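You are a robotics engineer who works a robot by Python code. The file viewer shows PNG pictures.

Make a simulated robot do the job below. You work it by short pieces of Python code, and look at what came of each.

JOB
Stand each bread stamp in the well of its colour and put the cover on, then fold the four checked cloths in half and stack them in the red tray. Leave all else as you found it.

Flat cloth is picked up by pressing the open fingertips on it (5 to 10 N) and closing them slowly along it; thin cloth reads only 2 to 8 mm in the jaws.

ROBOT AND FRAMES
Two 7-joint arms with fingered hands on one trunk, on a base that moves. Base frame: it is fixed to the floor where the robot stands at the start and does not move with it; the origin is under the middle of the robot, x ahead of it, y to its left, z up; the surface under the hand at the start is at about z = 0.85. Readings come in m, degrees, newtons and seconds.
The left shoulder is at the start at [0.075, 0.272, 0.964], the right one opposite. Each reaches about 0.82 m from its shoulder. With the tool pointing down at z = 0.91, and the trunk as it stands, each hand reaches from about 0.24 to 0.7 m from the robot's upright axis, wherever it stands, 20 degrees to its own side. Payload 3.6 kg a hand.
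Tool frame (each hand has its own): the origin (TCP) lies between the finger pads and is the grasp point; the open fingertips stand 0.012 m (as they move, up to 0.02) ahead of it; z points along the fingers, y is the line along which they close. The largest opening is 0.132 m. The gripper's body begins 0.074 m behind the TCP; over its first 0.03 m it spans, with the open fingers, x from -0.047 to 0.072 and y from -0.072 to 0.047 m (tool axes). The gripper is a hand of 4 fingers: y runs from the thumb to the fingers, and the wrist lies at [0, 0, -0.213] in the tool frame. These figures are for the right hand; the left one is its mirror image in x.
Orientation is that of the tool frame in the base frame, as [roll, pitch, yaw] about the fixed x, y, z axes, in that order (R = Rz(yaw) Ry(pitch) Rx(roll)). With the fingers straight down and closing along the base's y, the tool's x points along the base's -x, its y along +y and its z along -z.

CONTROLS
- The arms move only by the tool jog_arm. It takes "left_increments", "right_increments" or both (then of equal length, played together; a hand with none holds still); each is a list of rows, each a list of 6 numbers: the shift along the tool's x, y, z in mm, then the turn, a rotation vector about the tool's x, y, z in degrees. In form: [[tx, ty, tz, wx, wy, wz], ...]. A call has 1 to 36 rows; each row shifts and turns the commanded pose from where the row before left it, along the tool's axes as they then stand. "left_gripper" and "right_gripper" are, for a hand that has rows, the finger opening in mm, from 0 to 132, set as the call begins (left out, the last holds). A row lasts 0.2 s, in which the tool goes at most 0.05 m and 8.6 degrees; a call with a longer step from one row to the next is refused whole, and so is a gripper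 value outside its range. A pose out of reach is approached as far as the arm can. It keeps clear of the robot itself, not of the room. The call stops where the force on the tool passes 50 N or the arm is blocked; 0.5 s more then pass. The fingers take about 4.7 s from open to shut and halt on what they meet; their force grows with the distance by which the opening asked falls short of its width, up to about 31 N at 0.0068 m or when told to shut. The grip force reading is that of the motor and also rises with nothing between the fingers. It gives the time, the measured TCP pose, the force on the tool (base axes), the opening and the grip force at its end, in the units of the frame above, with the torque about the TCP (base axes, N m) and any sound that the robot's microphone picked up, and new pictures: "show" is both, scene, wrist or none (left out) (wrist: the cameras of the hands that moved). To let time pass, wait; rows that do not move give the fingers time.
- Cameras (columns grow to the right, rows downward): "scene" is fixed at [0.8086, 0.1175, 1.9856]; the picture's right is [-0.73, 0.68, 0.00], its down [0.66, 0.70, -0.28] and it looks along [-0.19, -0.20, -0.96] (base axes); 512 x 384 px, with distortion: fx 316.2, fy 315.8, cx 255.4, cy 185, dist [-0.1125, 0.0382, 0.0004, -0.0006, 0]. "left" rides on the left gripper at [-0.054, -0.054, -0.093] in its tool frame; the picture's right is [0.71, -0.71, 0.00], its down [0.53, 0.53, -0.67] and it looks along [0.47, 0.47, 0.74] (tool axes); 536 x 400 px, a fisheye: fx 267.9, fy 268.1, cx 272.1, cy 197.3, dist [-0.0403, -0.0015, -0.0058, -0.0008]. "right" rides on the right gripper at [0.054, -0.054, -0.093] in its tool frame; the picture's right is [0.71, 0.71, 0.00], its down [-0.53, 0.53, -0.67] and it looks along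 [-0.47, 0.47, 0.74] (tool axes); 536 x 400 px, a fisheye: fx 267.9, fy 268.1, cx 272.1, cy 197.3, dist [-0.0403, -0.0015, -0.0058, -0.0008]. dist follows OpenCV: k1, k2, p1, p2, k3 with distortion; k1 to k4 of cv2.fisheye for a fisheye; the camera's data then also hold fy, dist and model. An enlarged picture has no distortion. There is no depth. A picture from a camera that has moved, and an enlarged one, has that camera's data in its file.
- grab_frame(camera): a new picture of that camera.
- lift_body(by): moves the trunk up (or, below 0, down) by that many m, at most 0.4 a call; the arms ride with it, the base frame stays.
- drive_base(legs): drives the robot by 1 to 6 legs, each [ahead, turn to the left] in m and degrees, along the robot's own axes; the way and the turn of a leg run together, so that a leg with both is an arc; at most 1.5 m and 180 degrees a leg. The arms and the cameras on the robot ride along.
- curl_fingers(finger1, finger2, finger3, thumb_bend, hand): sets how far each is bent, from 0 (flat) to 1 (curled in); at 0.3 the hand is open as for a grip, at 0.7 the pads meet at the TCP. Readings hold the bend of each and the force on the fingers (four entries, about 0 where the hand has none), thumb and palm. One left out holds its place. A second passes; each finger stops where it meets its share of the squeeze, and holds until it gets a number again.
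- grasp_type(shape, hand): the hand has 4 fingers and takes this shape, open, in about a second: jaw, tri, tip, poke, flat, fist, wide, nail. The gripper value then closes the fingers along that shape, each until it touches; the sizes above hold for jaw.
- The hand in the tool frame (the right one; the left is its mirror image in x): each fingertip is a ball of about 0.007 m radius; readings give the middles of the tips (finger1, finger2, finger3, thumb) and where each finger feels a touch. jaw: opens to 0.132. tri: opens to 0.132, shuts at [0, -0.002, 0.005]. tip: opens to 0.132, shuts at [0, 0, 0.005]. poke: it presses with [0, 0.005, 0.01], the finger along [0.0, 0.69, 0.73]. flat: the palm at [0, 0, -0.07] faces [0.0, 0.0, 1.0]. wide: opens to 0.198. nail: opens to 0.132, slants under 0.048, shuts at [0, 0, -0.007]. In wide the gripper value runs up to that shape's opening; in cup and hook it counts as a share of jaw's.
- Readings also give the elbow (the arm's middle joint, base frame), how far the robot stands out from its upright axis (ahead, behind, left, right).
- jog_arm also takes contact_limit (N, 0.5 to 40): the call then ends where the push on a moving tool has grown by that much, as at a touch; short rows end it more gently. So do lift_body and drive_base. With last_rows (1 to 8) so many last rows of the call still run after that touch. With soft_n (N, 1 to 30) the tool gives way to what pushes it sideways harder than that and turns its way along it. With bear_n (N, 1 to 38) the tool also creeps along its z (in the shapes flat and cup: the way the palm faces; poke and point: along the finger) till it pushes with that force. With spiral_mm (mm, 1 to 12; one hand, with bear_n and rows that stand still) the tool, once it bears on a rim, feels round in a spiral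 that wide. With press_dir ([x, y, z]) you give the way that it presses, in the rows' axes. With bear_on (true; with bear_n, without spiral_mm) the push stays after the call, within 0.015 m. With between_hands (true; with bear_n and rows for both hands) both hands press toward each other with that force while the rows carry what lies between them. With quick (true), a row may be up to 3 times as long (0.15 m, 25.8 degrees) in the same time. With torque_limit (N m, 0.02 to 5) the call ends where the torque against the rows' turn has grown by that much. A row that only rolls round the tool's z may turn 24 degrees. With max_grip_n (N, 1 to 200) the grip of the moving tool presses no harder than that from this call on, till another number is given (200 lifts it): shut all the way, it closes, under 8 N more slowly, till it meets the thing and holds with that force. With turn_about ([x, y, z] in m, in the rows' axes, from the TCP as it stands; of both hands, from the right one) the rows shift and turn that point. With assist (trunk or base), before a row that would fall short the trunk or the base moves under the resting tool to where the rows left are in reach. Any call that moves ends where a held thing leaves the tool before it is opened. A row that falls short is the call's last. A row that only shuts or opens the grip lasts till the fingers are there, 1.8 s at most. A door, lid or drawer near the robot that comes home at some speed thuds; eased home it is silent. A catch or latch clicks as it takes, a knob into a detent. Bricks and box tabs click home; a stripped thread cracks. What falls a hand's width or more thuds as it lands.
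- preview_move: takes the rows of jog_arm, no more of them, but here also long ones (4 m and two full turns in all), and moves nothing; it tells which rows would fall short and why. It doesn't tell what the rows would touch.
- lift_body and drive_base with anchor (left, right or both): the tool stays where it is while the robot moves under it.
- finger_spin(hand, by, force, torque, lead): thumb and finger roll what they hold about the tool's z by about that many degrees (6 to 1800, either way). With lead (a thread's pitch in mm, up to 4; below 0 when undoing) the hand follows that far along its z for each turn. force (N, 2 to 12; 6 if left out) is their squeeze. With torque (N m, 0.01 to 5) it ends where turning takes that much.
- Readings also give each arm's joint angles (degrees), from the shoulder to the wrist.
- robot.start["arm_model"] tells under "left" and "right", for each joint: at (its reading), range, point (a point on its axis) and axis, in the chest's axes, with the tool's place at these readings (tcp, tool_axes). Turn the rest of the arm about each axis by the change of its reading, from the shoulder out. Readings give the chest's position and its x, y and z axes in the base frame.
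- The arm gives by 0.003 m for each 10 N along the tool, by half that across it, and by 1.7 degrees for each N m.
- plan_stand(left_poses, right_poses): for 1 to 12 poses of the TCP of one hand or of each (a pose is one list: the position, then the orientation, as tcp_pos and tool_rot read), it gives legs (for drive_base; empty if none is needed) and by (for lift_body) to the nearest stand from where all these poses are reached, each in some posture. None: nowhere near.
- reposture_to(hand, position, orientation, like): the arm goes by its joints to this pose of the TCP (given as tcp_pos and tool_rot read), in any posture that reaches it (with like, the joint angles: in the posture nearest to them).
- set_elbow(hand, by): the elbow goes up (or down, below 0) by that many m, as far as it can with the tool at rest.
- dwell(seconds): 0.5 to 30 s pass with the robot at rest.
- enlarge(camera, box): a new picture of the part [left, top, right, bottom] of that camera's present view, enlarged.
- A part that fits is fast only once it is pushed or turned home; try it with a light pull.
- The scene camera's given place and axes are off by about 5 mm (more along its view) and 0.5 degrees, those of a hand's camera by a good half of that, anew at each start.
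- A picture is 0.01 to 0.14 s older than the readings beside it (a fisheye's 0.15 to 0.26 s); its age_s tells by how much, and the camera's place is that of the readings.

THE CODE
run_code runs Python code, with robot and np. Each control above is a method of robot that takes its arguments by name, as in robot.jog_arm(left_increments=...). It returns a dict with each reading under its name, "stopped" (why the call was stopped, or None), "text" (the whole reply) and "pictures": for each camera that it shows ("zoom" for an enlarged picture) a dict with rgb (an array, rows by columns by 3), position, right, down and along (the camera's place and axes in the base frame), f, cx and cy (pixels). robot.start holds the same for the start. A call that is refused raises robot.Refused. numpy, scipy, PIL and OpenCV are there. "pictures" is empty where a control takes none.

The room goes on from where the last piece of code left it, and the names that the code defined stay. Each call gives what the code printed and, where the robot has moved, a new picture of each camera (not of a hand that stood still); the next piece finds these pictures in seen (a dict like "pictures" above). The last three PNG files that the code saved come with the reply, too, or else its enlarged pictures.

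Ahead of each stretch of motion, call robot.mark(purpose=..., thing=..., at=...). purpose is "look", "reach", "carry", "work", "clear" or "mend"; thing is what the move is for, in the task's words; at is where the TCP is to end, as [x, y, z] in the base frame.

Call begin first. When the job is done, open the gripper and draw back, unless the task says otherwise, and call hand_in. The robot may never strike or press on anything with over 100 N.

Request:
begin()

```text
The code runs in /workdir/runs/start0.
t: 0.0
left_tcp_pos: [0.481, 0.1234, 1.018]
left_tool_rot: [179.7, -0.1, 179.8]
left_ft_force: [0.0, 0.0, 0.0]
left_wrist_torque: [0.0, 0.0, 0.0]
left_grip_width: 0.132
left_grip_force: 0.2
left_shape: jaw
left_bend: [0.3, 0.3, 0.3, 0.3]
left_finger forces: [0.0, 0.0, 0.0, 0.1, 0.0, 0.0]
left_fingertips: [[-0.0733, 0.0008, 0.005], [0.0, 0.0724, 0.0049], [0.0732, 0.0002, 0.0055], [0.0, -0.0727, 0.0044]]
left_joint angles: [141.2, 48.2, -98.6, 76.0, -47.5, 97.7, -36.4]
left_elbow: [0.2959, 0.338, 1.1763]
right_tcp_pos: [0.4983, -0.3034, 1.0254]
right_tool_rot: [180.0, 0.3, 180.0]
right_ft_force: [0.0, 0.0, 0.0]
right_wrist_torque: [0.0, 0.0, 0.0]
right_grip_width: 0.132
right_grip_force: 0.0
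right_shape: jaw
right_bend: [0.3, 0.3, 0.3, 0.3]
right_finger forces: [0.1, 0.0, 0.0, 0.1, 0.1, 0.0]
right_fingertips: [[0.072, 0.0001, 0.0049], [-0.0001, 0.0716, 0.0052], [-0.0719, 0.0003, 0.0045], [-0.0001, -0.0733, 0.005]]
right_joint angles: [149.7, 65.9, -121.2, 77.2, 133.5, -97.3, -60.4]
right_elbow: [0.2401, -0.4249, 1.182]
trunk travel left (down, up): [-0.212, 0.464]
robot x, y, heading: [-0.0014, 0.002, 0.0]
stands out: [0.58, 0.25, 0.41, 0.5]
chest position: [0.0378, -0.0003, 0.9343]
chest axes: [[0.9843, 0.0, -0.1765], [0.0, 1.0, 0.0], [0.1765, 0.0, 0.9843]]
at 0 s; pictures: scene, right, left
```

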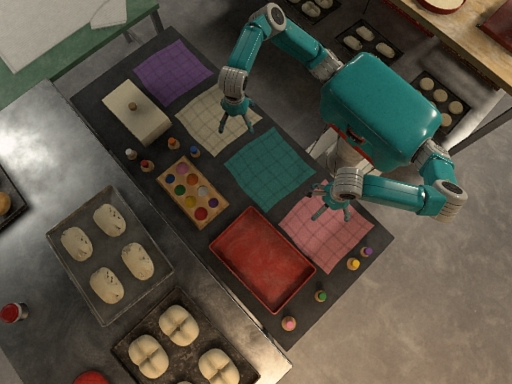

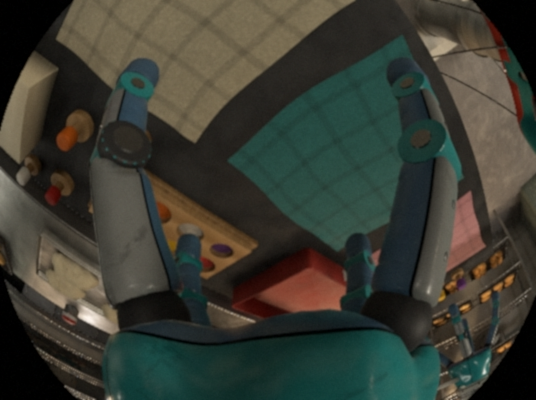

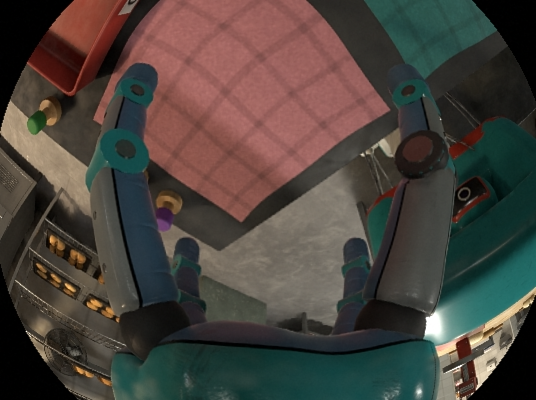

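```python
import numpy as np, cv2, json
from PIL import Image
print(robot.start.keys())
for k,v in robot.start['pictures'].items():
    print(k,{a:(b if a!='rgb' else b.shape) for a,b in v.items()})
print(robot.start['arm_model'])
r=robot.enlarge(camera='scene',box=[110,120,240,240])
z=r['pictures']['zoom']
print({a:(b if a!='rgb' else b.shape) for a,b in z.items()})
print(r['text'])
Z1=z
r=robot.enlarge(camera='scene',box=[260,230,400,350]); Z2=r['pictures']['zoom']
r=robot.enlarge(camera='scene',box=[90,30,230,160]); Z3=r['pictures']['zoom']
```

```text
dict_keys(['stopped', 'text', 't', 'left_tcp_pos', 'left_tool_rot', 'left_ft_force', 'left_wrist_torque', 'left_grip_width', 'left_grip_force', 'left_shape', 'left_bend', 'left_finger forces', 'left_fingertips', 'left_joint angles', 'left_elbow', 'right_tcp_pos', 'right_tool_rot', 'right_ft_force', 'right_wrist_torque', 'right_grip_width', 'right_grip_force', 'right_shape', 'right_bend', 'right_finger forces', 'right_fingertips', 'right_joint angles', 'right_elbow', 'trunk travel left (down, up)', 'robot x, y, heading', 'stands out', 'chest position', 'chest axes', 'pictures', 'arm_model'])
scene {'position': array([0.8086, 0.1175, 1.9856]), 'right': array([-0.7287,  0.6848,  0.    ]), 'down': array([ 0.6577,  0.6999, -0.2786]), 'along': array([-0.1908, -0.203 , -0.9604]), 'f': 316.2, 'cx': 255.4, 'cy': 185.0, 'fy': 315.8, 'dist': array([-0.1125,  0.0382,  0.0004, -0.0006,  0.    ]), 'model': 'radial', 'age_s': 0.074, 'rgb': (384, 512, 3)}
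right {'position': array([ 0.4429, -0.3573,  1.1176]), 'right': array([-0.708 ,  0.7062, -0.0034]), 'down': array([0.5218, 0.5264, 0.6712]), 'along': array([ 0.4757,  0.4735, -0.7413]), 'f': 267.9, 'cx': 272.1, 'cy': 197.3, 'fy': 268.1, 'dist': array([-0.0403, -0.0015, -0.0058, -0.0008]), 'model': 'fisheye', 'age_s': 0.24, 'rgb': (400, 536, 3)}
left {'position': array([0.5349, 0.0687, 1.1099]), 'right': array([-0.7086, -0.7056, -0.0027]), 'down': array([-0.5235,  0.5232,  0.6725]), 'along': array([-0.4731,  0.4779, -0.7401]), 'f': 267.9, 'cx': 272.1, 'cy': 197.3, 'fy': 268.1, 'dist': array([-0.0403, -0.0015, -0.0058, -0.0008]), 'model': 'fisheye', 'age_s': 0.231, 'rgb': (400, 536, 3)}
{'left': {'at': [141.2, 48.23, -98.6, 76.0, -47.47, 97.72, -36.35], 'range': [[-66.0, 170.0], [-23.0, 147.0], [-147.0, 147.0], [2.0, 144.0], [-164.0, 164.0], [-115.0, 115.0], [-172.0, 172.0]], 'point': [[0.0188, 0.2146, 0.0013], [0.0313, 0.2721, 0.0355], [0.0815, 0.2997, 0.1096], [0.2113, 0.338, 0.2834], [0.2743, 0.2789, 0.3268], [0.3826, 0.122, 0.3719], [0.3922, 0.1224, 0.3177]], 'axis': [[0.0003, -0.9553, -0.2955], [-0.7799, -0.1852, 0.5979], [-0.5361, -0.2954, -0.7908], [0.7228, 0.3233, -0.6107], [-0.5527, 0.8009, -0.2303], [0.7942, 0.59, 0.1454], [-0.1758, -0.006, 0.9844]], 'slides': [False, False, False, False, False, False, False], 'tcp': [0.42, 0.1233, 0.1623], 'tool_axes': [[-0.9844, 0.0034, -0.1757], [0.0023, 1.0, 0.0065], [0.1758, 0.006, -0.9844]]}, 'right': {'at': [149.74, 65.93, -121.15, 77.25, 133.46, -97.26, -60.42], 'range': [[-66.0, 170.0], [-23.0, 147.0], [-147.0, 147.0], [2.0, 144.0], [-164.0, 164.0], [-115.0, 115.0], [-172.0, 172.0]], 'point': [[0.0188, -0.2146, 0.0014], [0.0289, -0.2715, 0.0372], [0.0599, -0.323, 0.1089], [0.1548, -0.4248, 0.2797], [0.2353, -0.3994, 0.3268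], [0.3969, -0.3035, 0.3821], [0.4069, -0.3035, 0.328]], 'axis': [[-0.0003, -0.9553, 0.2955], [0.8642, -0.1489, -0.4805], [0.3315, -0.5498, 0.7667], [-0.5439, 0.5526, 0.6315], [0.8251, 0.4895, 0.2822], [0.4853, -0.8697, 0.0899], [0.1829, 0.0005, -0.9831]], 'slides': [False, False, False, False, False, False, False], 'tcp': [0.4358, -0.3034, 0.1728], 'tool_axes': [[-0.9831, 0.0001, -0.1829], [0.0, 1.0, 0.0005], [0.1829, 0.0005, -0.9831]]}}
{'position': array([0.8086, 0.1175, 1.9856]), 'right': array([-0.7287,  0.6848,  0.    ]), 'down': array([ 0.6577,  0.6999, -0.2786]), 'along': array([-0.1908, -0.203 , -0.9604]), 'f': 984.4, 'cx': 512.3, 'cy': 208.2, 'age_s': 0.074, 'rgb': (384, 512, 3)}
3.11 times; it has an f, cx and cy of its own
at 0 s; pictures: 002_zoom.png, 003_zoom.png, 004_zoom.png
```

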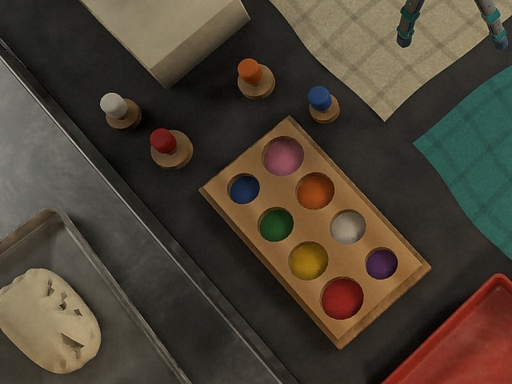

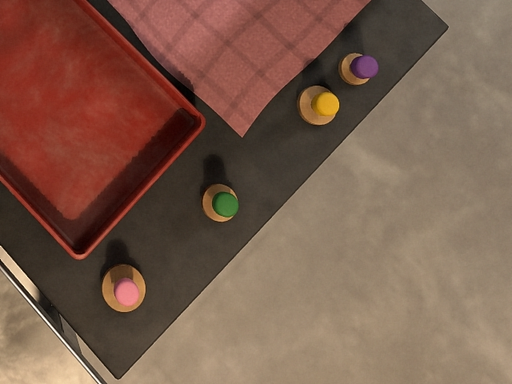

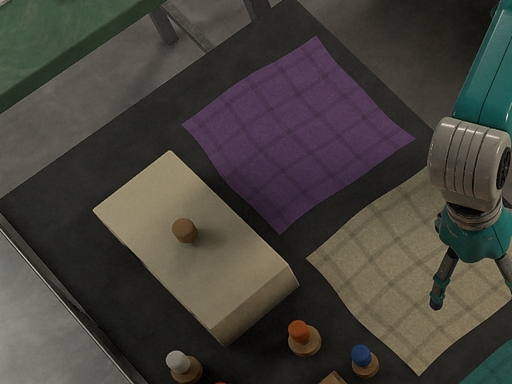

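```python
import numpy as np, cv2
from PIL import Image
from scipy.spatial.transform import Rotation as Rot
def proj(c,P):
    P=np.atleast_2d(np.array(P,float)); d=P-np.array(c['position'])
    X=d@np.array(c['right']); Y=d@np.array(c['down']); Z=d@np.array(c['along'])
    fx=c['f']; fy=c.get('fy',fx); m=c.get('model')
    if m=='fisheye':
        r=np.hypot(X,Y); th=np.arctan2(r,Z); k=c['dist']
        td=th*(1+k[0]*th**2+k[1]*th**4+k[2]*th**6+k[3]*th**8)
        s=td/np.maximum(r,1e-9); x=X*s; y=Y*s
        x=np.where(th>1.45,1e3,x)
    else:
        x=X/Z; y=Y/Z
        if m=='radial':
            k=c['dist']; r2=x*x+y*y; g=1+k[0]*r2+k[1]*r2**2+k[4]*r2**3
            x,y=x*g+2*k[2]*x*y+k[3]*(r2+2*x*x), y*g+k[2]*(r2+2*y*y)+2*k[3]*x*y
        x=np.where(Z<=0,1e3,x)
    return np.stack([fx*x+c['cx'],fy*y+c['cy']],-1)
def ray(c,u,v):
    fx=c['f']; fy=c.get('fy',fx); m=c.get('model')
    x=(u-c['cx'])/fx; y=(v-c['cy'])/fy
    if m=='fisheye':
        td=np.hypot(x,y); k=c['dist']; th=td
        for _ in range(30): th=td/(1+k[0]*th**2+k[1]*th**4+k[2]*th**6+k[3]*th**8)
        s=np.sin(th)/max(td,1e-9); d=np.array([x*s,y*s,np.cos(th)])
    else:
        if m=='radial':
            K=np.array([[fx,0,c['cx']],[0,fy,c['cy']],[0,0,1]])
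            x,y=cv2.undistortPoints(np.array([[[u,v]]],float),K,np.array(c['dist']))[0,0]
        d=np.array([x,y,1.])
    w=d[0]*np.array(c['right'])+d[1]*np.array(c['down'])+d[2]*np.array(c['along'])
    return w/np.linalg.norm(w)
def bp(c,u,v,z):
    w=ray(c,u,v); p=np.array(c['position']); return p+w*(z-p[2])/w[2]
def tri(obs):
    A=np.zeros((3,3)); b=np.zeros(3)
    for c,u,v in obs:
        w=ray(c,u,v); M=np.eye(3)-np.outer(w,w); A+=M; b+=M@np.array(c['position'])
    P=np.linalg.solve(A,b)
    res=[np.linalg.norm(np.cross(P-np.array(c['position']),ray(c,u,v))) for c,u,v in obs]
    return P,np.round(res,4)
def ortho(cs,x0,x1,y0,y1,z,s=1000,grid=0.05,name=None):
    # up = +x, left = +y
    if isinstance(cs,dict): cs=[cs]
    H=int(round((x1-x0)*s)); W=int(round((y1-y0)*s))
    xs=x1-(np.arange(H)+.5)/s; ys=y1-(np.arange(W)+.5)/s
    X,Y=np.meshgrid(xs,ys,indexing='ij'); P=np.stack([X,Y,np.full_like(X,z)],-1).reshape(-1,3)
    out=np.zeros((H,W,3),np.uint8)
    for c in cs:
        uv=proj(c,P).reshape(H,W,2).astype(np.float32)
        im=cv2.remap(np.ascontiguousarray(c['rgb']),uv[...,0],uv[...,1],cv2.INTER_CUBIC)
        h,w=c['rgb'].shape[:2]
        ok=(uv[...,0]>1)&(uv[...,0]<w-2)&(uv[...,1]>1)&(uv[...,1]<h-2)
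        out[ok]=im[ok]
    raw=out.copy()
    if grid:
        ov=out.copy()
        for x in np.arange(np.ceil(x0/grid-1e-6)*grid,x1,grid):
            r=int(round((x1-x)*s)); cv2.line(ov,(0,r),(W,r),(255,255,255),1)
        for y in np.arange(np.ceil(y0/grid-1e-6)*grid,y1,grid):
            q=int(round((y1-y)*s)); cv2.line(ov,(q,0),(q,H),(255,255,255),1)
        out=cv2.addWeighted(out,0.8,ov,0.2,0)
        for x in np.arange(np.ceil(x0/grid-1e-6)*grid,x1,grid):
            r=int(round((x1-x)*s)); cv2.putText(out,'%.2f'%x,(2,r-2),0,0.38,(255,255,0),1)
        for y in np.arange(np.ceil(y0/grid-1e-6)*grid,y1,grid):
            q=int(round((y1-y)*s)); cv2.putText(out,'%.2f'%y,(q+2,12),0,0.38,(255,255,0),1)
    if name: Image.fromarray(out).save(name)
    return raw
def zoom(box,cam='scene'):
    return robot.enlarge(camera=cam,box=[int(b) for b in box])['pictures']['zoom']
def scene_tiles(x0,x1,y0,y1,z=0.85,w=128):
    c=robot.start['pictures']['scene']; h=w*3//4
    xs,ys=np.meshgrid(np.linspace(x0,x1,40),np.linspace(y0,y1,60))
    uv=proj(c,np.stack([xs.ravel(),ys.ravel(),np.full(xs.size,z)],-1))
    out=[]
    u0,v0=np.maximum(uv.min(0),0)
    for u in np.arange(u0,min(uv[:,0].max(),512),w-14):
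        for v in np.arange(v0,min(uv[:,1].max(),384),h-12):
            if ((uv[:,0]>=u)&(uv[:,0]<=u+w)&(uv[:,1]>=v)&(uv[:,1]<=v+h)).any():
                uu=min(u,512-w); vv=min(v,384-h)
                out.append(zoom([uu,vv,uu+w,vv+h]))
    return out
S0=robot.start['pictures']['scene']; R0=robot.start['pictures']['right']; L0=robot.start['pictures']['left']
T0=scene_tiles(0.25,0.95,-0.9,0.4)
print(len(T0))
_=ortho([S0]+T0,0.22,0.95,-0.92,0.42,0.85,s=1000,name='top.png')
```

```text
14
at 0 s; pictures: top.png
```

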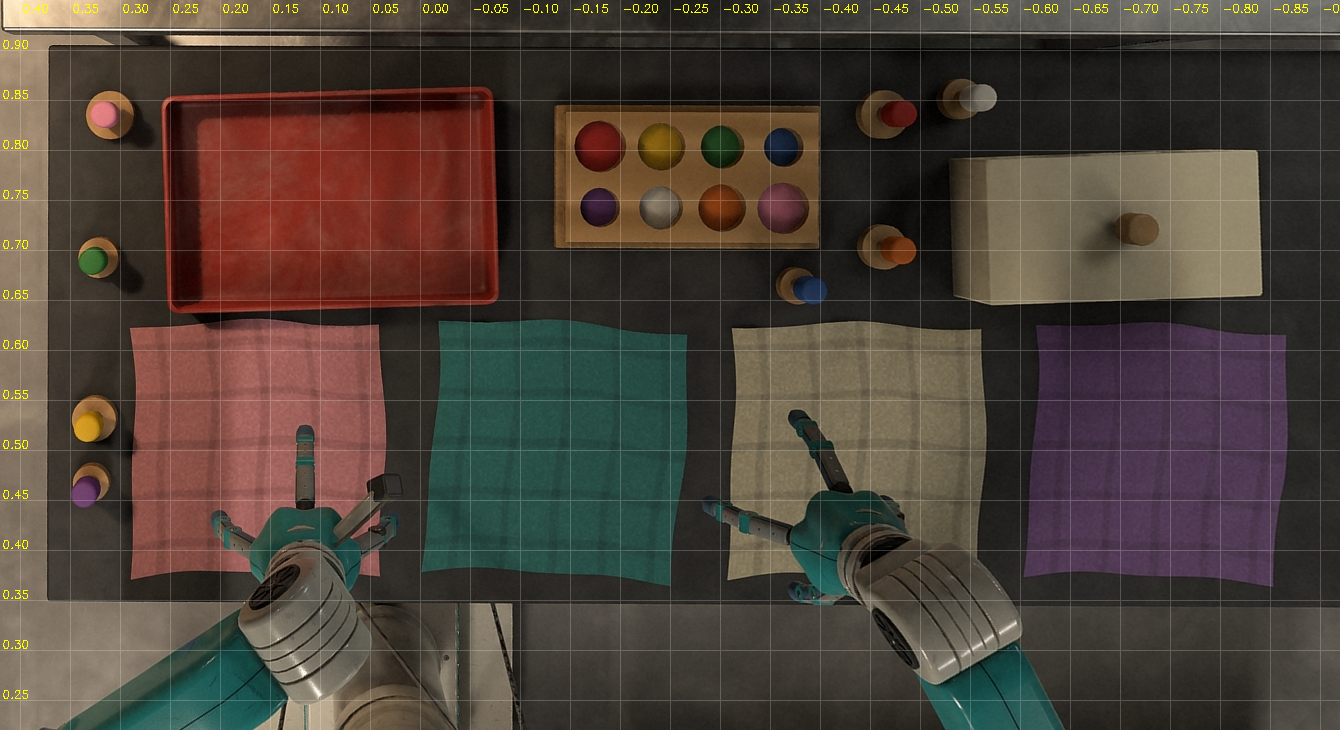

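```python
def save(z,name,s=1,pts=None):
    im=np.ascontiguousarray(z['rgb'])
    if s!=1: im=cv2.resize(im,None,fx=s,fy=s,interpolation=cv2.INTER_CUBIC)
    else: im=im.copy()
    if pts is not None:
        for u,v in proj(z,pts):
            cv2.circle(im,(int(round((u+.5)*s-.5)),int(round((v+.5)*s-.5))),2,(0,255,255),-1)
    Image.fromarray(im).save(name)
Zb=zoom([150,152,240,232]); save(Zb,'a.png',2)
Zs=zoom([120,125,205,185]); save(Zs,'b.png',2)
Zr=zoom([0,50,130,220],'right'); save(Zr,'c.png',2)
for z in (Zb,Zs,Zr): print({a:(b if a!='rgb' else b.shape) for a,b in z.items()})
```

```text
{'position': array([0.8086, 0.1175, 1.9856]), 'right': array([-0.7287,  0.6848,  0.    ]), 'down': array([ 0.6577,  0.6999, -0.2786]), 'along': array([-0.1908, -0.203 , -0.9604]), 'f': 1496.5, 'cx': 545.2, 'cy': 158.2, 'age_s': 0.074, 'rgb': (384, 512, 3)}
{'position': array([0.8086, 0.1175, 1.9856]), 'right': array([-0.7287,  0.6848,  0.    ]), 'down': array([ 0.6577,  0.6999, -0.2786]), 'along': array([-0.1908, -0.203 , -0.9604]), 'f': 1838.4, 'cx': 805.5, 'cy': 370.8, 'age_s': 0.074, 'rgb': (384, 512, 3)}
{'position': array([ 0.4429, -0.3573,  1.1176]), 'right': array([-0.708 ,  0.7062, -0.0034]), 'down': array([0.5218, 0.5264, 0.6712]), 'along': array([ 0.4757,  0.4735, -0.7413]), 'f': 232.9, 'cx': 499.2, 'cy': 499.2, 'age_s': 0.24, 'rgb': (536, 536, 3)}
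at 0 s; pictures: a.png, b.png, c.png
```

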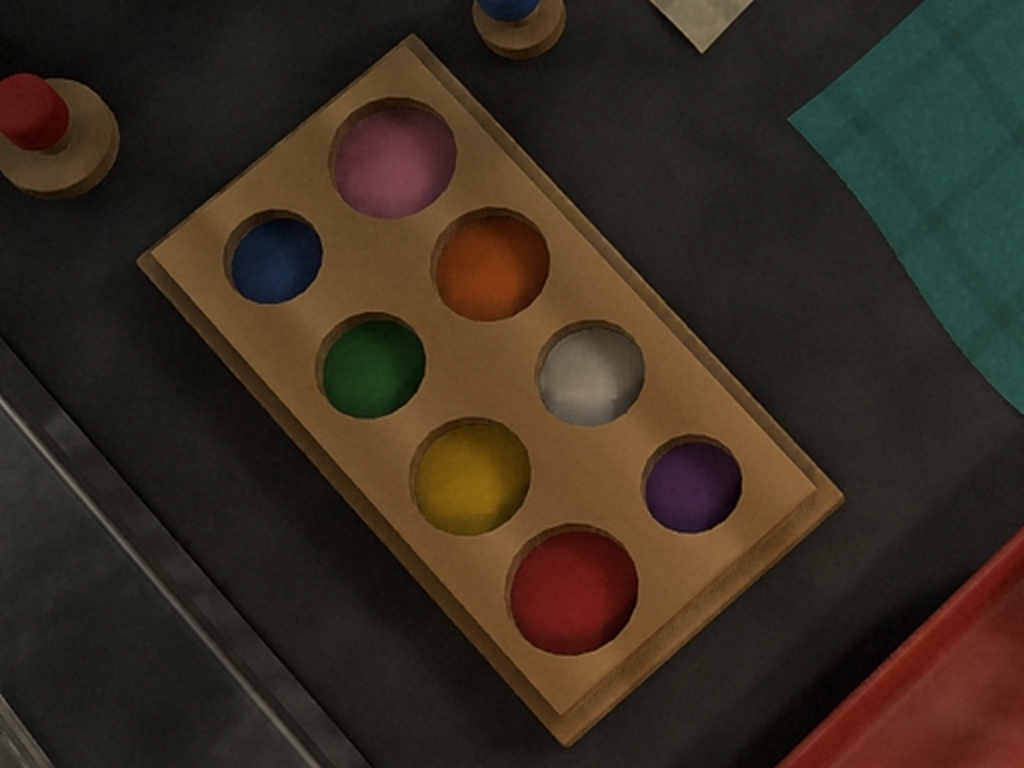

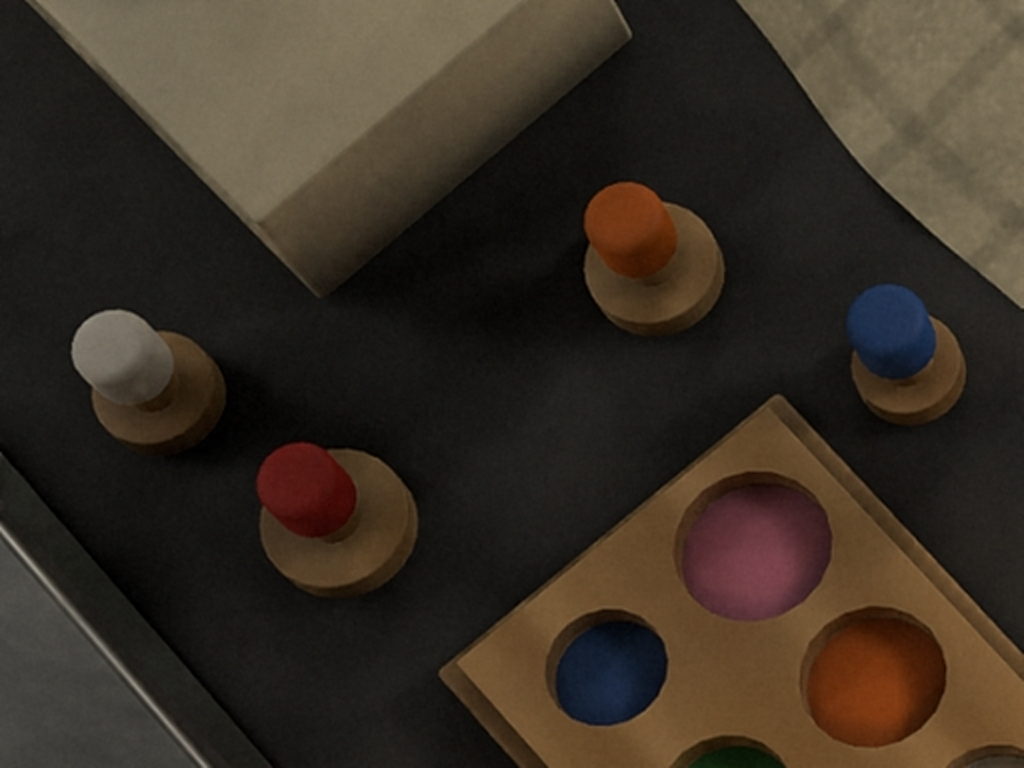

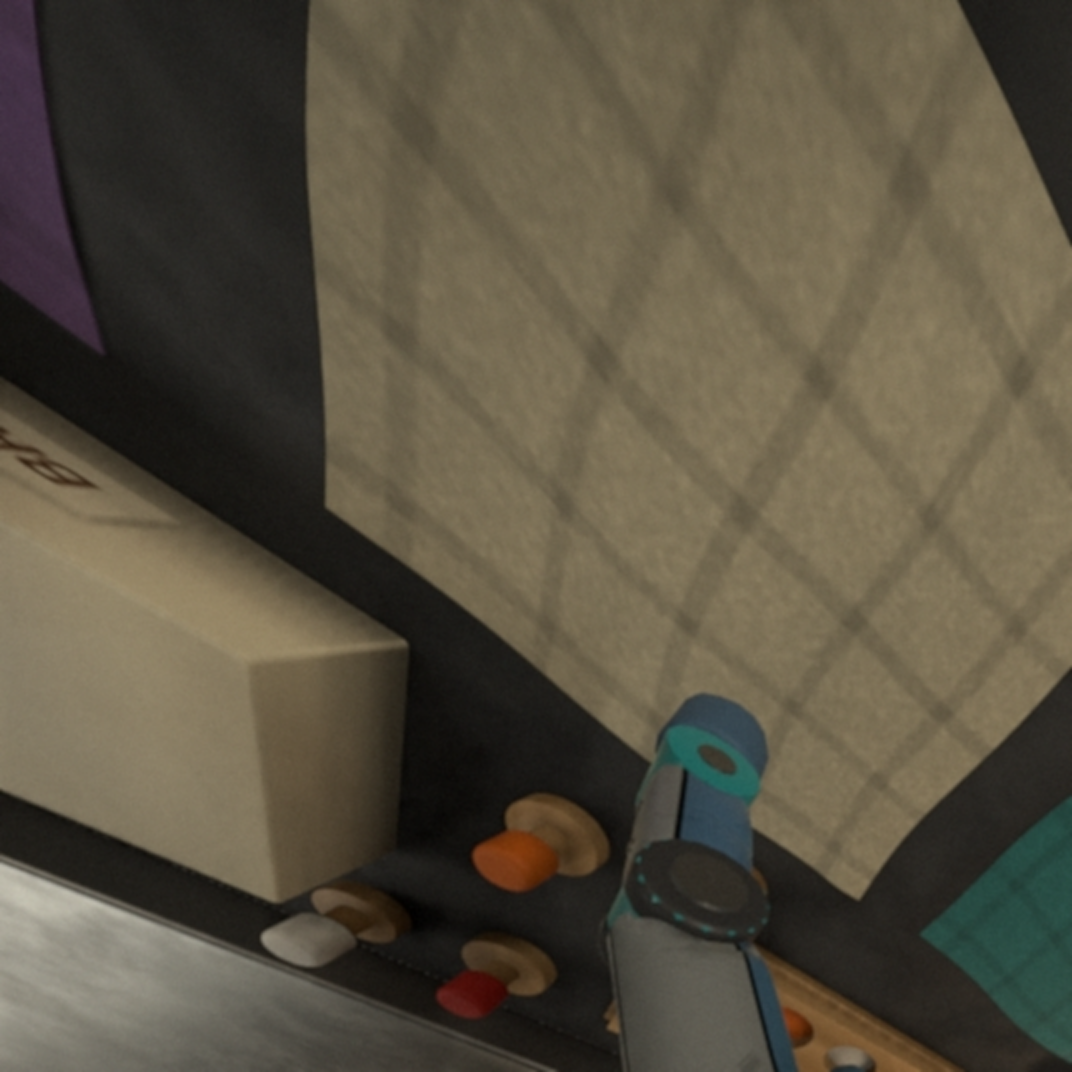

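```python
def view(c,P,size=0.12,n=500,zoomit=None,up=(0,0,1)):
    # virtual pinhole camera at the same place looking at P
    p=np.array(c['position']); a=np.array(P)-p; d=np.linalg.norm(a); a/=d
    r=np.cross(a,up); 
    if np.linalg.norm(r)<0.15: r=np.cross(a,[1,0,0])
    r/=np.linalg.norm(r); dn=np.cross(a,r)
    f=n*d/size; v=dict(position=p,right=r,down=dn,along=a,f=f,cx=(n-1)/2,cy=(n-1)/2)
    U,V=np.meshgrid(np.arange(n),np.arange(n))
    Pw=p+((U-v['cx'])/f)[...,None]*r+((V-v['cy'])/f)[...,None]*dn+a
    Pw=Pw.reshape(-1,3)
    src=c
    if zoomit:
        uv=proj(c,Pw[::97]); h,w=c['rgb'].shape[:2]
        ok=(uv[:,0]<1e4)
        lo=np.maximum(uv[ok].min(0)-3,0); hi=np.minimum(uv[ok].max(0)+3,[w,h])
        src=zoom([lo[0],lo[1],hi[0],hi[1]],zoomit)
    uv=proj(src,Pw).reshape(n,n,2).astype(np.float32)
    v['rgb']=cv2.remap(np.ascontiguousarray(src['rgb']),uv[...,0],uv[...,1],cv2.INTER_CUBIC)
    return v
def sheet(vs,name,cols=3,gain=1.0,pts=None,tick=50):
    ims=[]
    for i,v in enumerate(vs):
        im=np.clip(v['rgb'].astype(float)*gain,0,255).astype(np.uint8).copy()
        if pts is not None and pts[i] is not None:
            for u,w in proj(v,pts[i]):
                if abs(u)<5000 and abs(w)<5000: cv2.circle(im,(int(round(u)),int(round(w))),1,(0,255,255),-1)
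        for t in range(0,im.shape[1],tick):
            cv2.line(im,(t,0),(t,6),(255,255,0),1); cv2.line(im,(0,t),(6,t),(255,255,0),1)
        ims.append(im)
    while len(ims)%cols: ims.append(np.zeros_like(ims[0]))
    Image.fromarray(np.vstack([np.hstack(ims[i:i+cols]) for i in range(0,len(ims),cols)])).save(name)
st={'pink':(0.835,0.31),'green':(0.692,0.321),'yellow':(0.533,0.326),'purple':(0.468,0.33),'blue':(0.665,-0.373),'orange':(0.704,-0.46),'red':(0.835,-0.458),'white':(0.851,-0.537)}
vs=[view(R0,[*st['orange'],0.88],0.1,400,'right'),view(R0,[*st['red'],0.88],0.1,400,'right'),view(R0,[*st['white'],0.88],0.1,400,'right'),
    view(L0,[*st['green'],0.88],0.1,400,'left'),view(L0,[*st['purple'],0.88],0.1,400,'left'),view(R0,[0.77,-0.19,0.87],0.15,400,'right')]
sheet(vs,'a.png',gain=1.4); VW=vs
names=list(st)
VS={k:view(S0,[*st[k],0.88],0.1,400,'scene',up=(1,0,0)) for k in names}
sheet([VS[k] for k in names],'b.png',cols=4,gain=1.4)
```

```text
at 0 s; pictures: a.png, b.png
```

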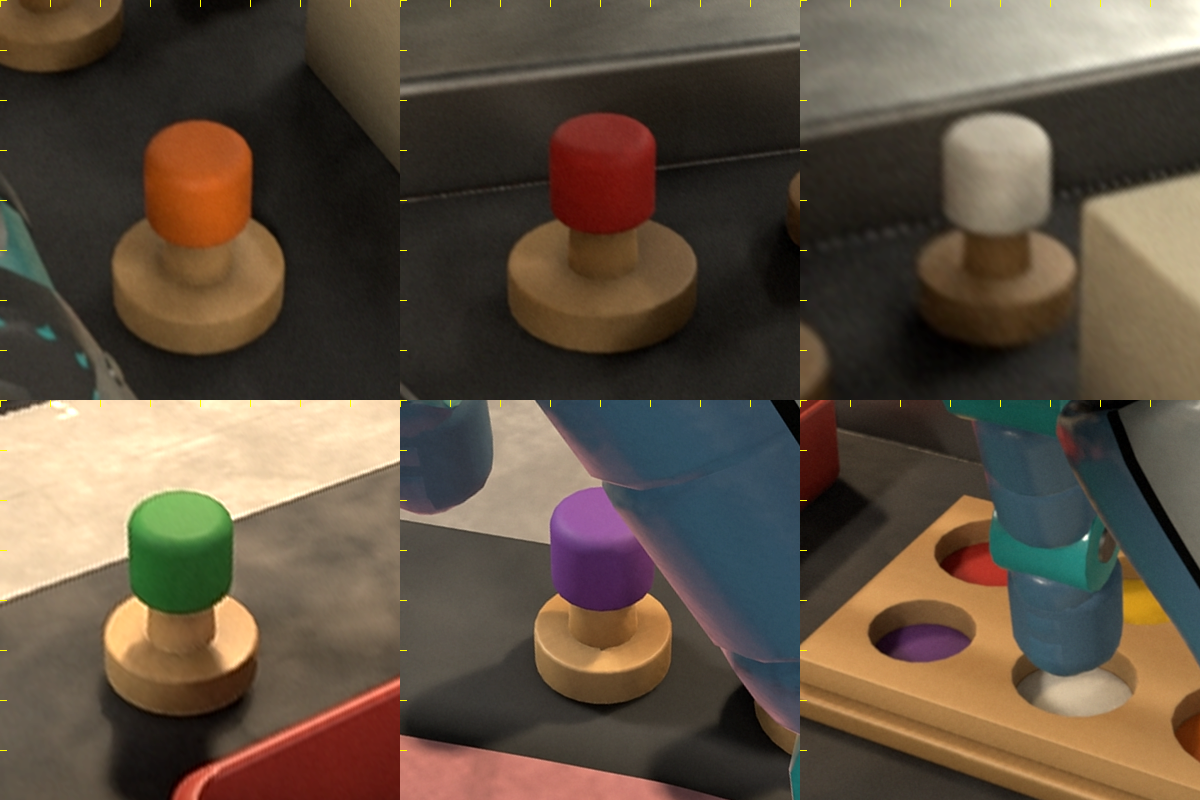

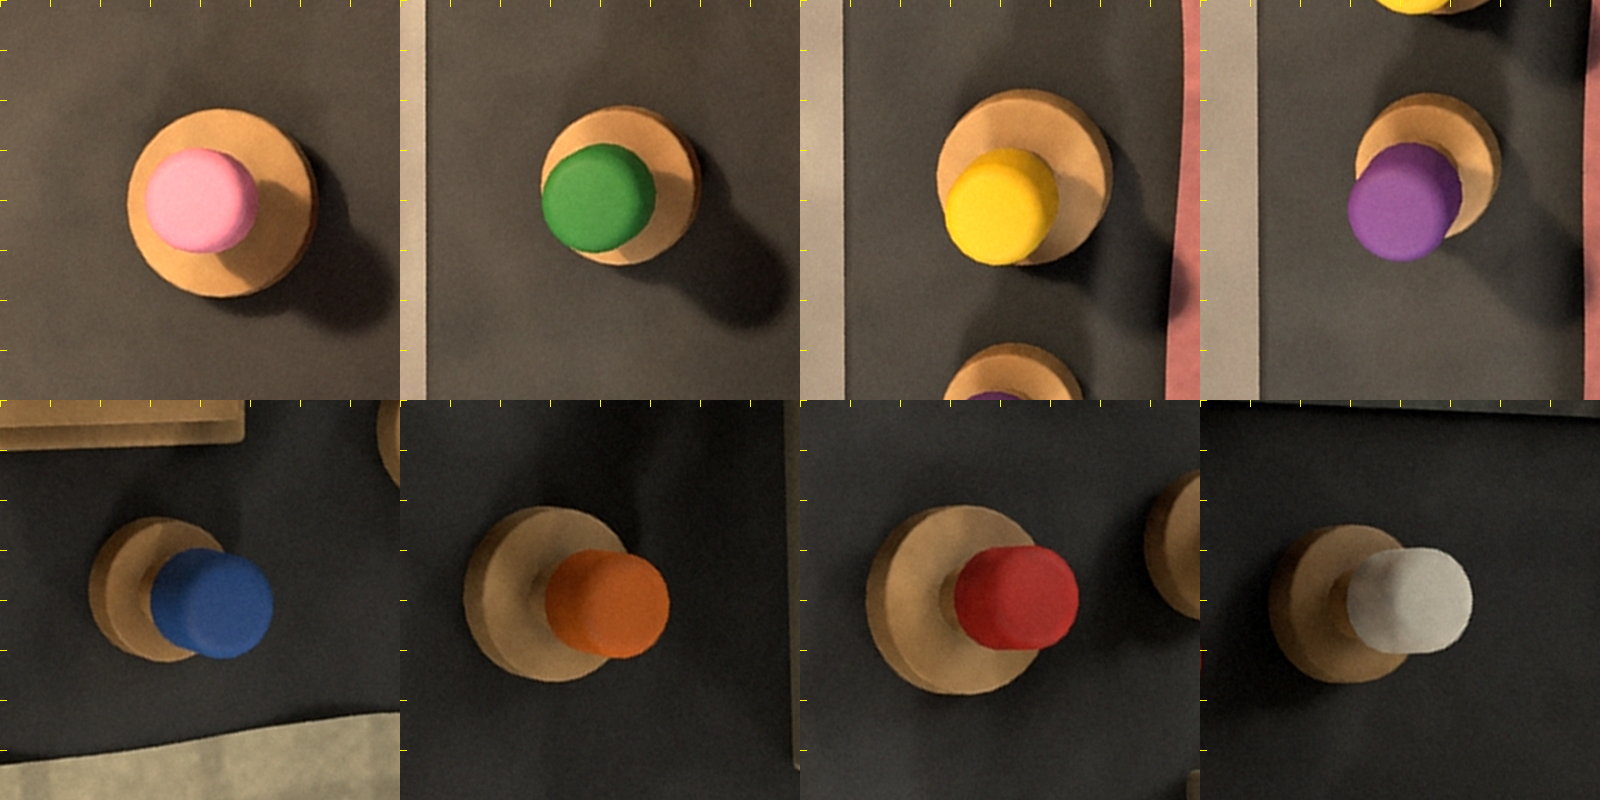

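```python
sc={'pink':((198,201),(220,203)),'green':((194,200),(218,187)),'yellow':((196,213),(223,179)),'purple':((200,210),(227,168)),'blue':((224,206),(167,193)),'orange':((220,206),(159,196)),'red':((232,197),(169,199)),'white':((226,200),(159,204))}
wr={'orange':(0,(198,146),(198,268)),'red':(1,(202,137),(202,268)),'white':(2,(197,135),(196,268)),'green':(3,(181,113),(181,235)),'purple':(4,(202,113),(203,231))}
for k,(i,t,d) in wr.items():
    print(k,'top',*tri([(VS[k],*sc[k][0]),(VW[i],*t)]),'disc',*tri([(VS[k],*sc[k][1]),(VW[i],*d)]))
# cloth corners
cc={'pk_fl':(0.621,0.289),'pk_nl':(0.371,0.289),'pk_nr':(0.374,0.041),'te_fl':(0.629,-0.019),'te_nl':(0.379,-0.002),'te_fr':(0.615,-0.267),'te_nr':(0.364,-0.251),'be_fl':(0.621,-0.312),'be_fr':(0.620,-0.561),'pu_fl':(0.624,-0.617)}
CS={k:view(S0,[*p,0.85],0.06,200,'scene',up=(1,0,0)) for k,p in cc.items()}
def tv(c,k,cam):
    try: return view(c,[*cc[k],0.85],0.06,200,cam,up=(1,0,0))
    except Exception as e: return dict(rgb=np.zeros((200,200,3),np.uint8))
CL={k:tv(L0,k,'left') for k in cc}; CR={k:tv(R0,k,'right') for k in cc}
ks=list(cc)
sheet([CS[k] for k in ks[:5]]+[CL[k] for k in ks[:5]]+[CR[k] for k in ks[:5]],'a.png',cols=5,gain=1.4)
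sheet([CS[k] for k in ks[5:]]+[CL[k] for k in ks[5:]]+[CR[k] for k in ks[5:]],'b.png',cols=5,gain=1.4)
```

```text
orange top [ 0.70374757 -0.45841346  0.89669665] [0.0013 0.0013] disc [ 0.70321792 -0.45959286  0.85776534] [0.0004 0.0004]
red top [ 0.83530757 -0.45841016  0.89734371] [0.0003 0.0003] disc [ 0.83548314 -0.45927459  0.85957033] [0.0006 0.0006]
white top [ 0.8502287  -0.53508061  0.8980551 ] [0.001 0.001] disc [ 0.8504026  -0.53602067  0.86097304] [0.0003 0.0003]
green top [0.69124931 0.32039512 0.90563353] [0.0042 0.0042] disc [0.69096925 0.32109828 0.86776186] [0.0039 0.0039]
purple top [0.47242451 0.32399825 0.91110626] [0.0024 0.0024] disc [0.47250343 0.32428411 0.87419639] [0.0023 0.0023]
at 0 s; pictures: a.png, b.png
```

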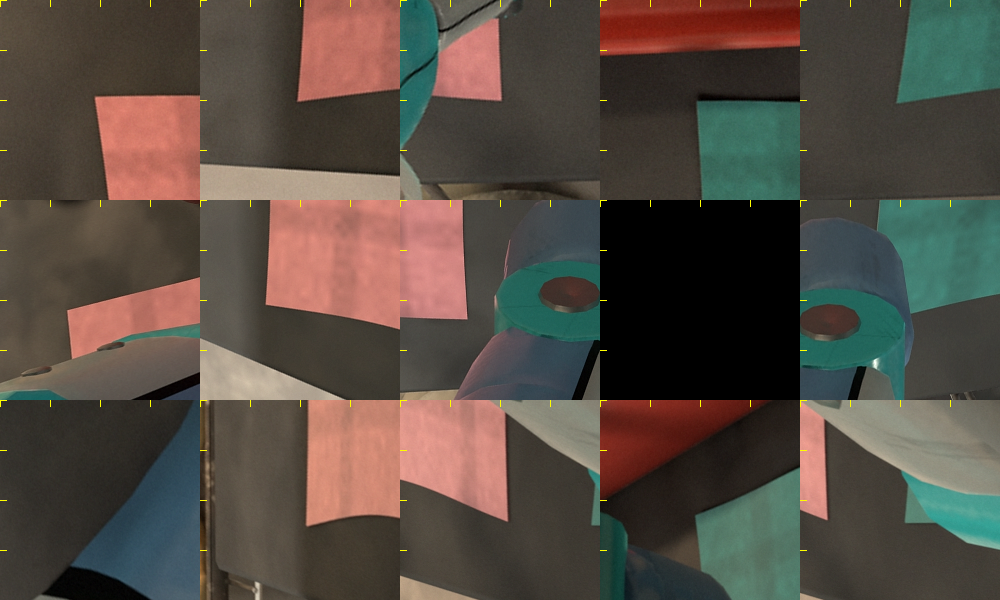

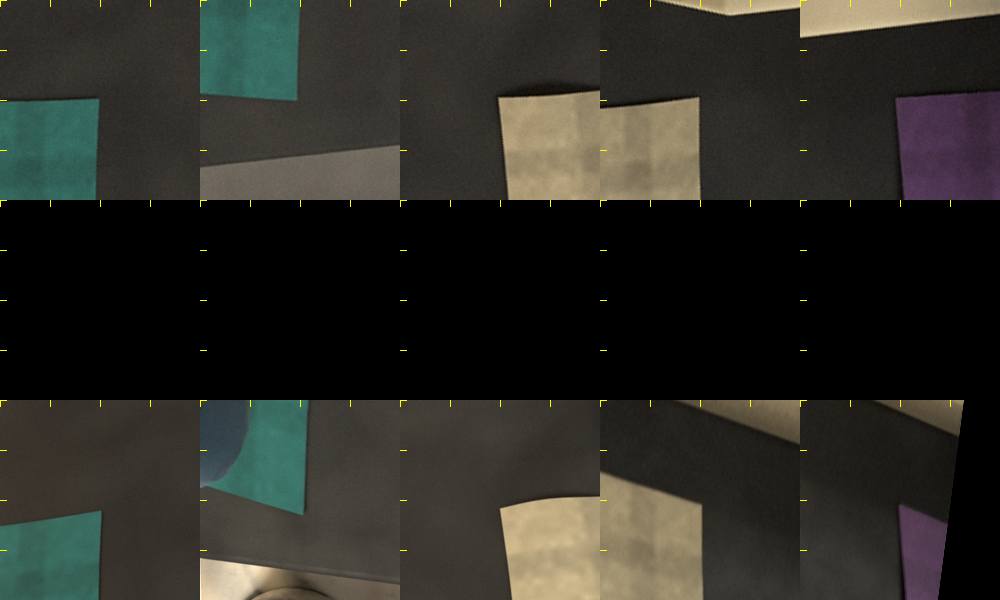

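```python
wells={'red':(0.803,-0.175),'yellow':(0.803,-0.236),'green':(0.803,-0.297),'blue':(0.803,-0.358),'purple':(0.742,-0.175),'white':(0.742,-0.236),'orange':(0.742,-0.297),'pink':(0.742,-0.358)}
def P(xy,z=0.89,yaw=180): return [xy[0],xy[1],z,180,0,yaw]
Lk=['pink','green','yellow','purple']; Rk=['blue','orange','red','white']
def ps(**k):
    try:
        r=robot.plan_stand(**k); print(r['text'] if isinstance(r,dict) else r)
    except Exception as e: print('ERR',e)
ps(left_poses=[P(st[k]) for k in Lk]+[P(wells[k]) for k in Lk],right_poses=[P(st[k]) for k in Rk]+[P(wells[k]) for k in Rk]+[P((0.725,-0.66),0.95)])
ps(left_poses=[P(st[k]) for k in Lk]+[P(wells[k]) for k in Lk])
ps(right_poses=[P(st[k]) for k in Rk]+[P(wells[k]) for k in Rk]+[P((0.725,-0.66),0.95)])
ps(left_poses=[P(st[k]) for k in Lk])
ps(left_poses=[P(wells[k]) for k in Lk])
Zrob=zoom([270,40,480,240]); save(Zrob,'a.png',2)
v=view(L0,[0.15,0.0,0.5],1.0,700,'left'); sheet([v],'b.png',cols=1,gain=1.3)
v=view(R0,[0.15,0.0,0.5],1.0,700,'right'); sheet([v],'c.png',cols=1,gain=1.3)
```

```text
legs: None
by: None
legs: [[0.15, 0.0], [0.0, -90.0]]
by: 0.2
legs: [[0.0, -68.2], [0.4039, 0.0], [0.0, 158.2]]
by: 0.2
legs: [[0.0, 63.4], [0.1677, 0.0], [0.0, -153.4]]
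by: 0.1
legs: [[0.0, -45.0], [0.1061, 0.0], [0.0, -45.0]]
by: 0.1
at 0 s; pictures: scene, a.png, b.png, c.png
```

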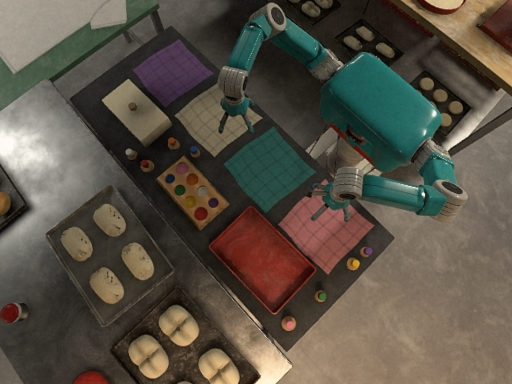

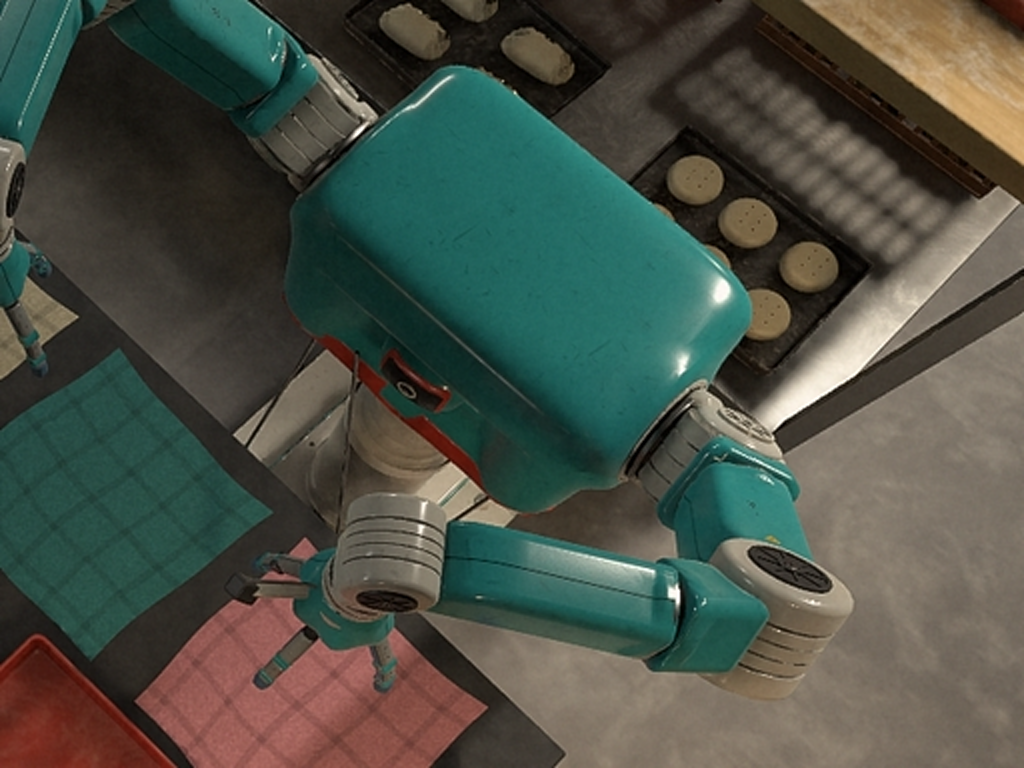

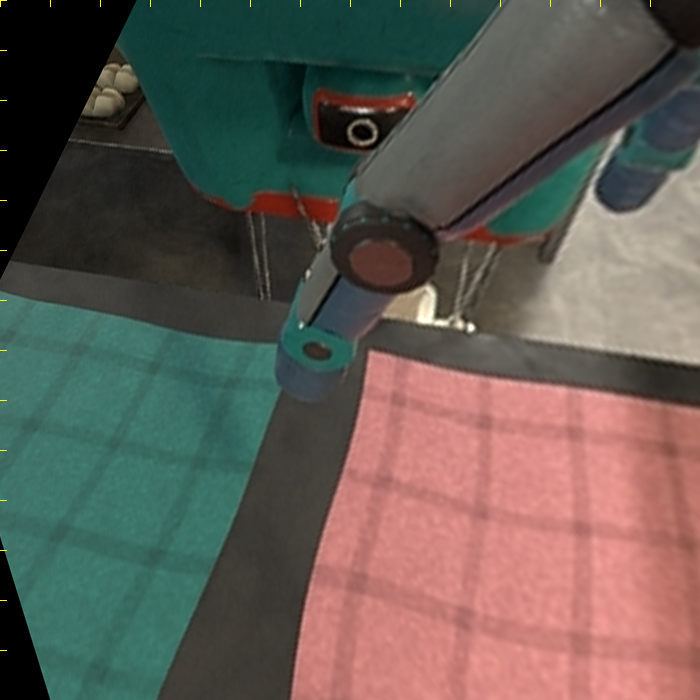

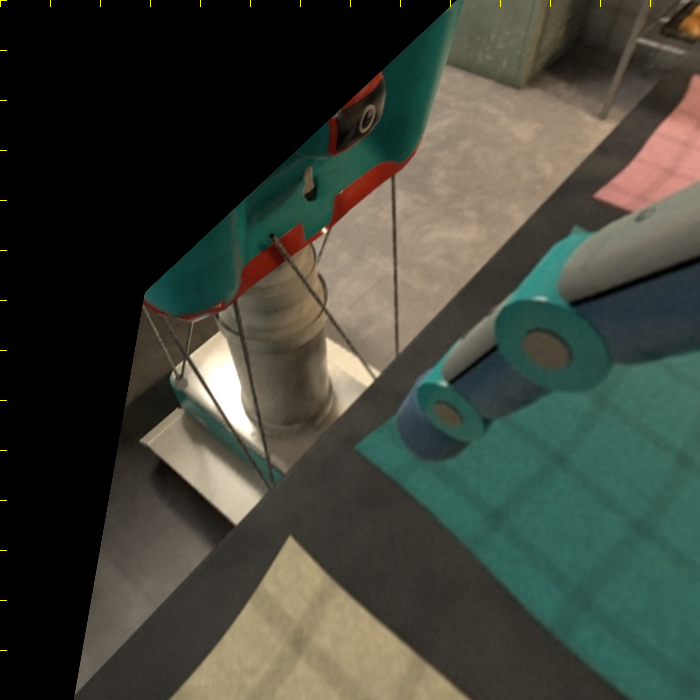

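```python
Vb_r=view(R0,[0.1,-0.05,0.3],0.8,700,'right')
Vb_s=view(S0,[0.1,0.0,0.3],0.9,700,'scene',up=(1,0,0))
sheet([Vb_r,Vb_s],'a.png',cols=2,gain=1.3)
_=ortho([S0],-1.0,1.0,-1.6,0.9,0.85,s=500,grid=0.1,name='b.png')
for k in ['left','right']:
    print(k, [np.linalg.norm(np.array(robot.start['arm_model'][k]['point'][i+1])-np.array(robot.start['arm_model'][k]['point'][i])).round(3) for i in range(6)])
```

```text
left [np.float64(0.068), np.float64(0.094), np.float64(0.22), np.float64(0.097), np.float64(0.196), np.float64(0.055)]
right [np.float64(0.068), np.float64(0.094), np.float64(0.22), np.float64(0.097), np.float64(0.196), np.float64(0.055)]
at 0 s; pictures: a.png, b.png
```

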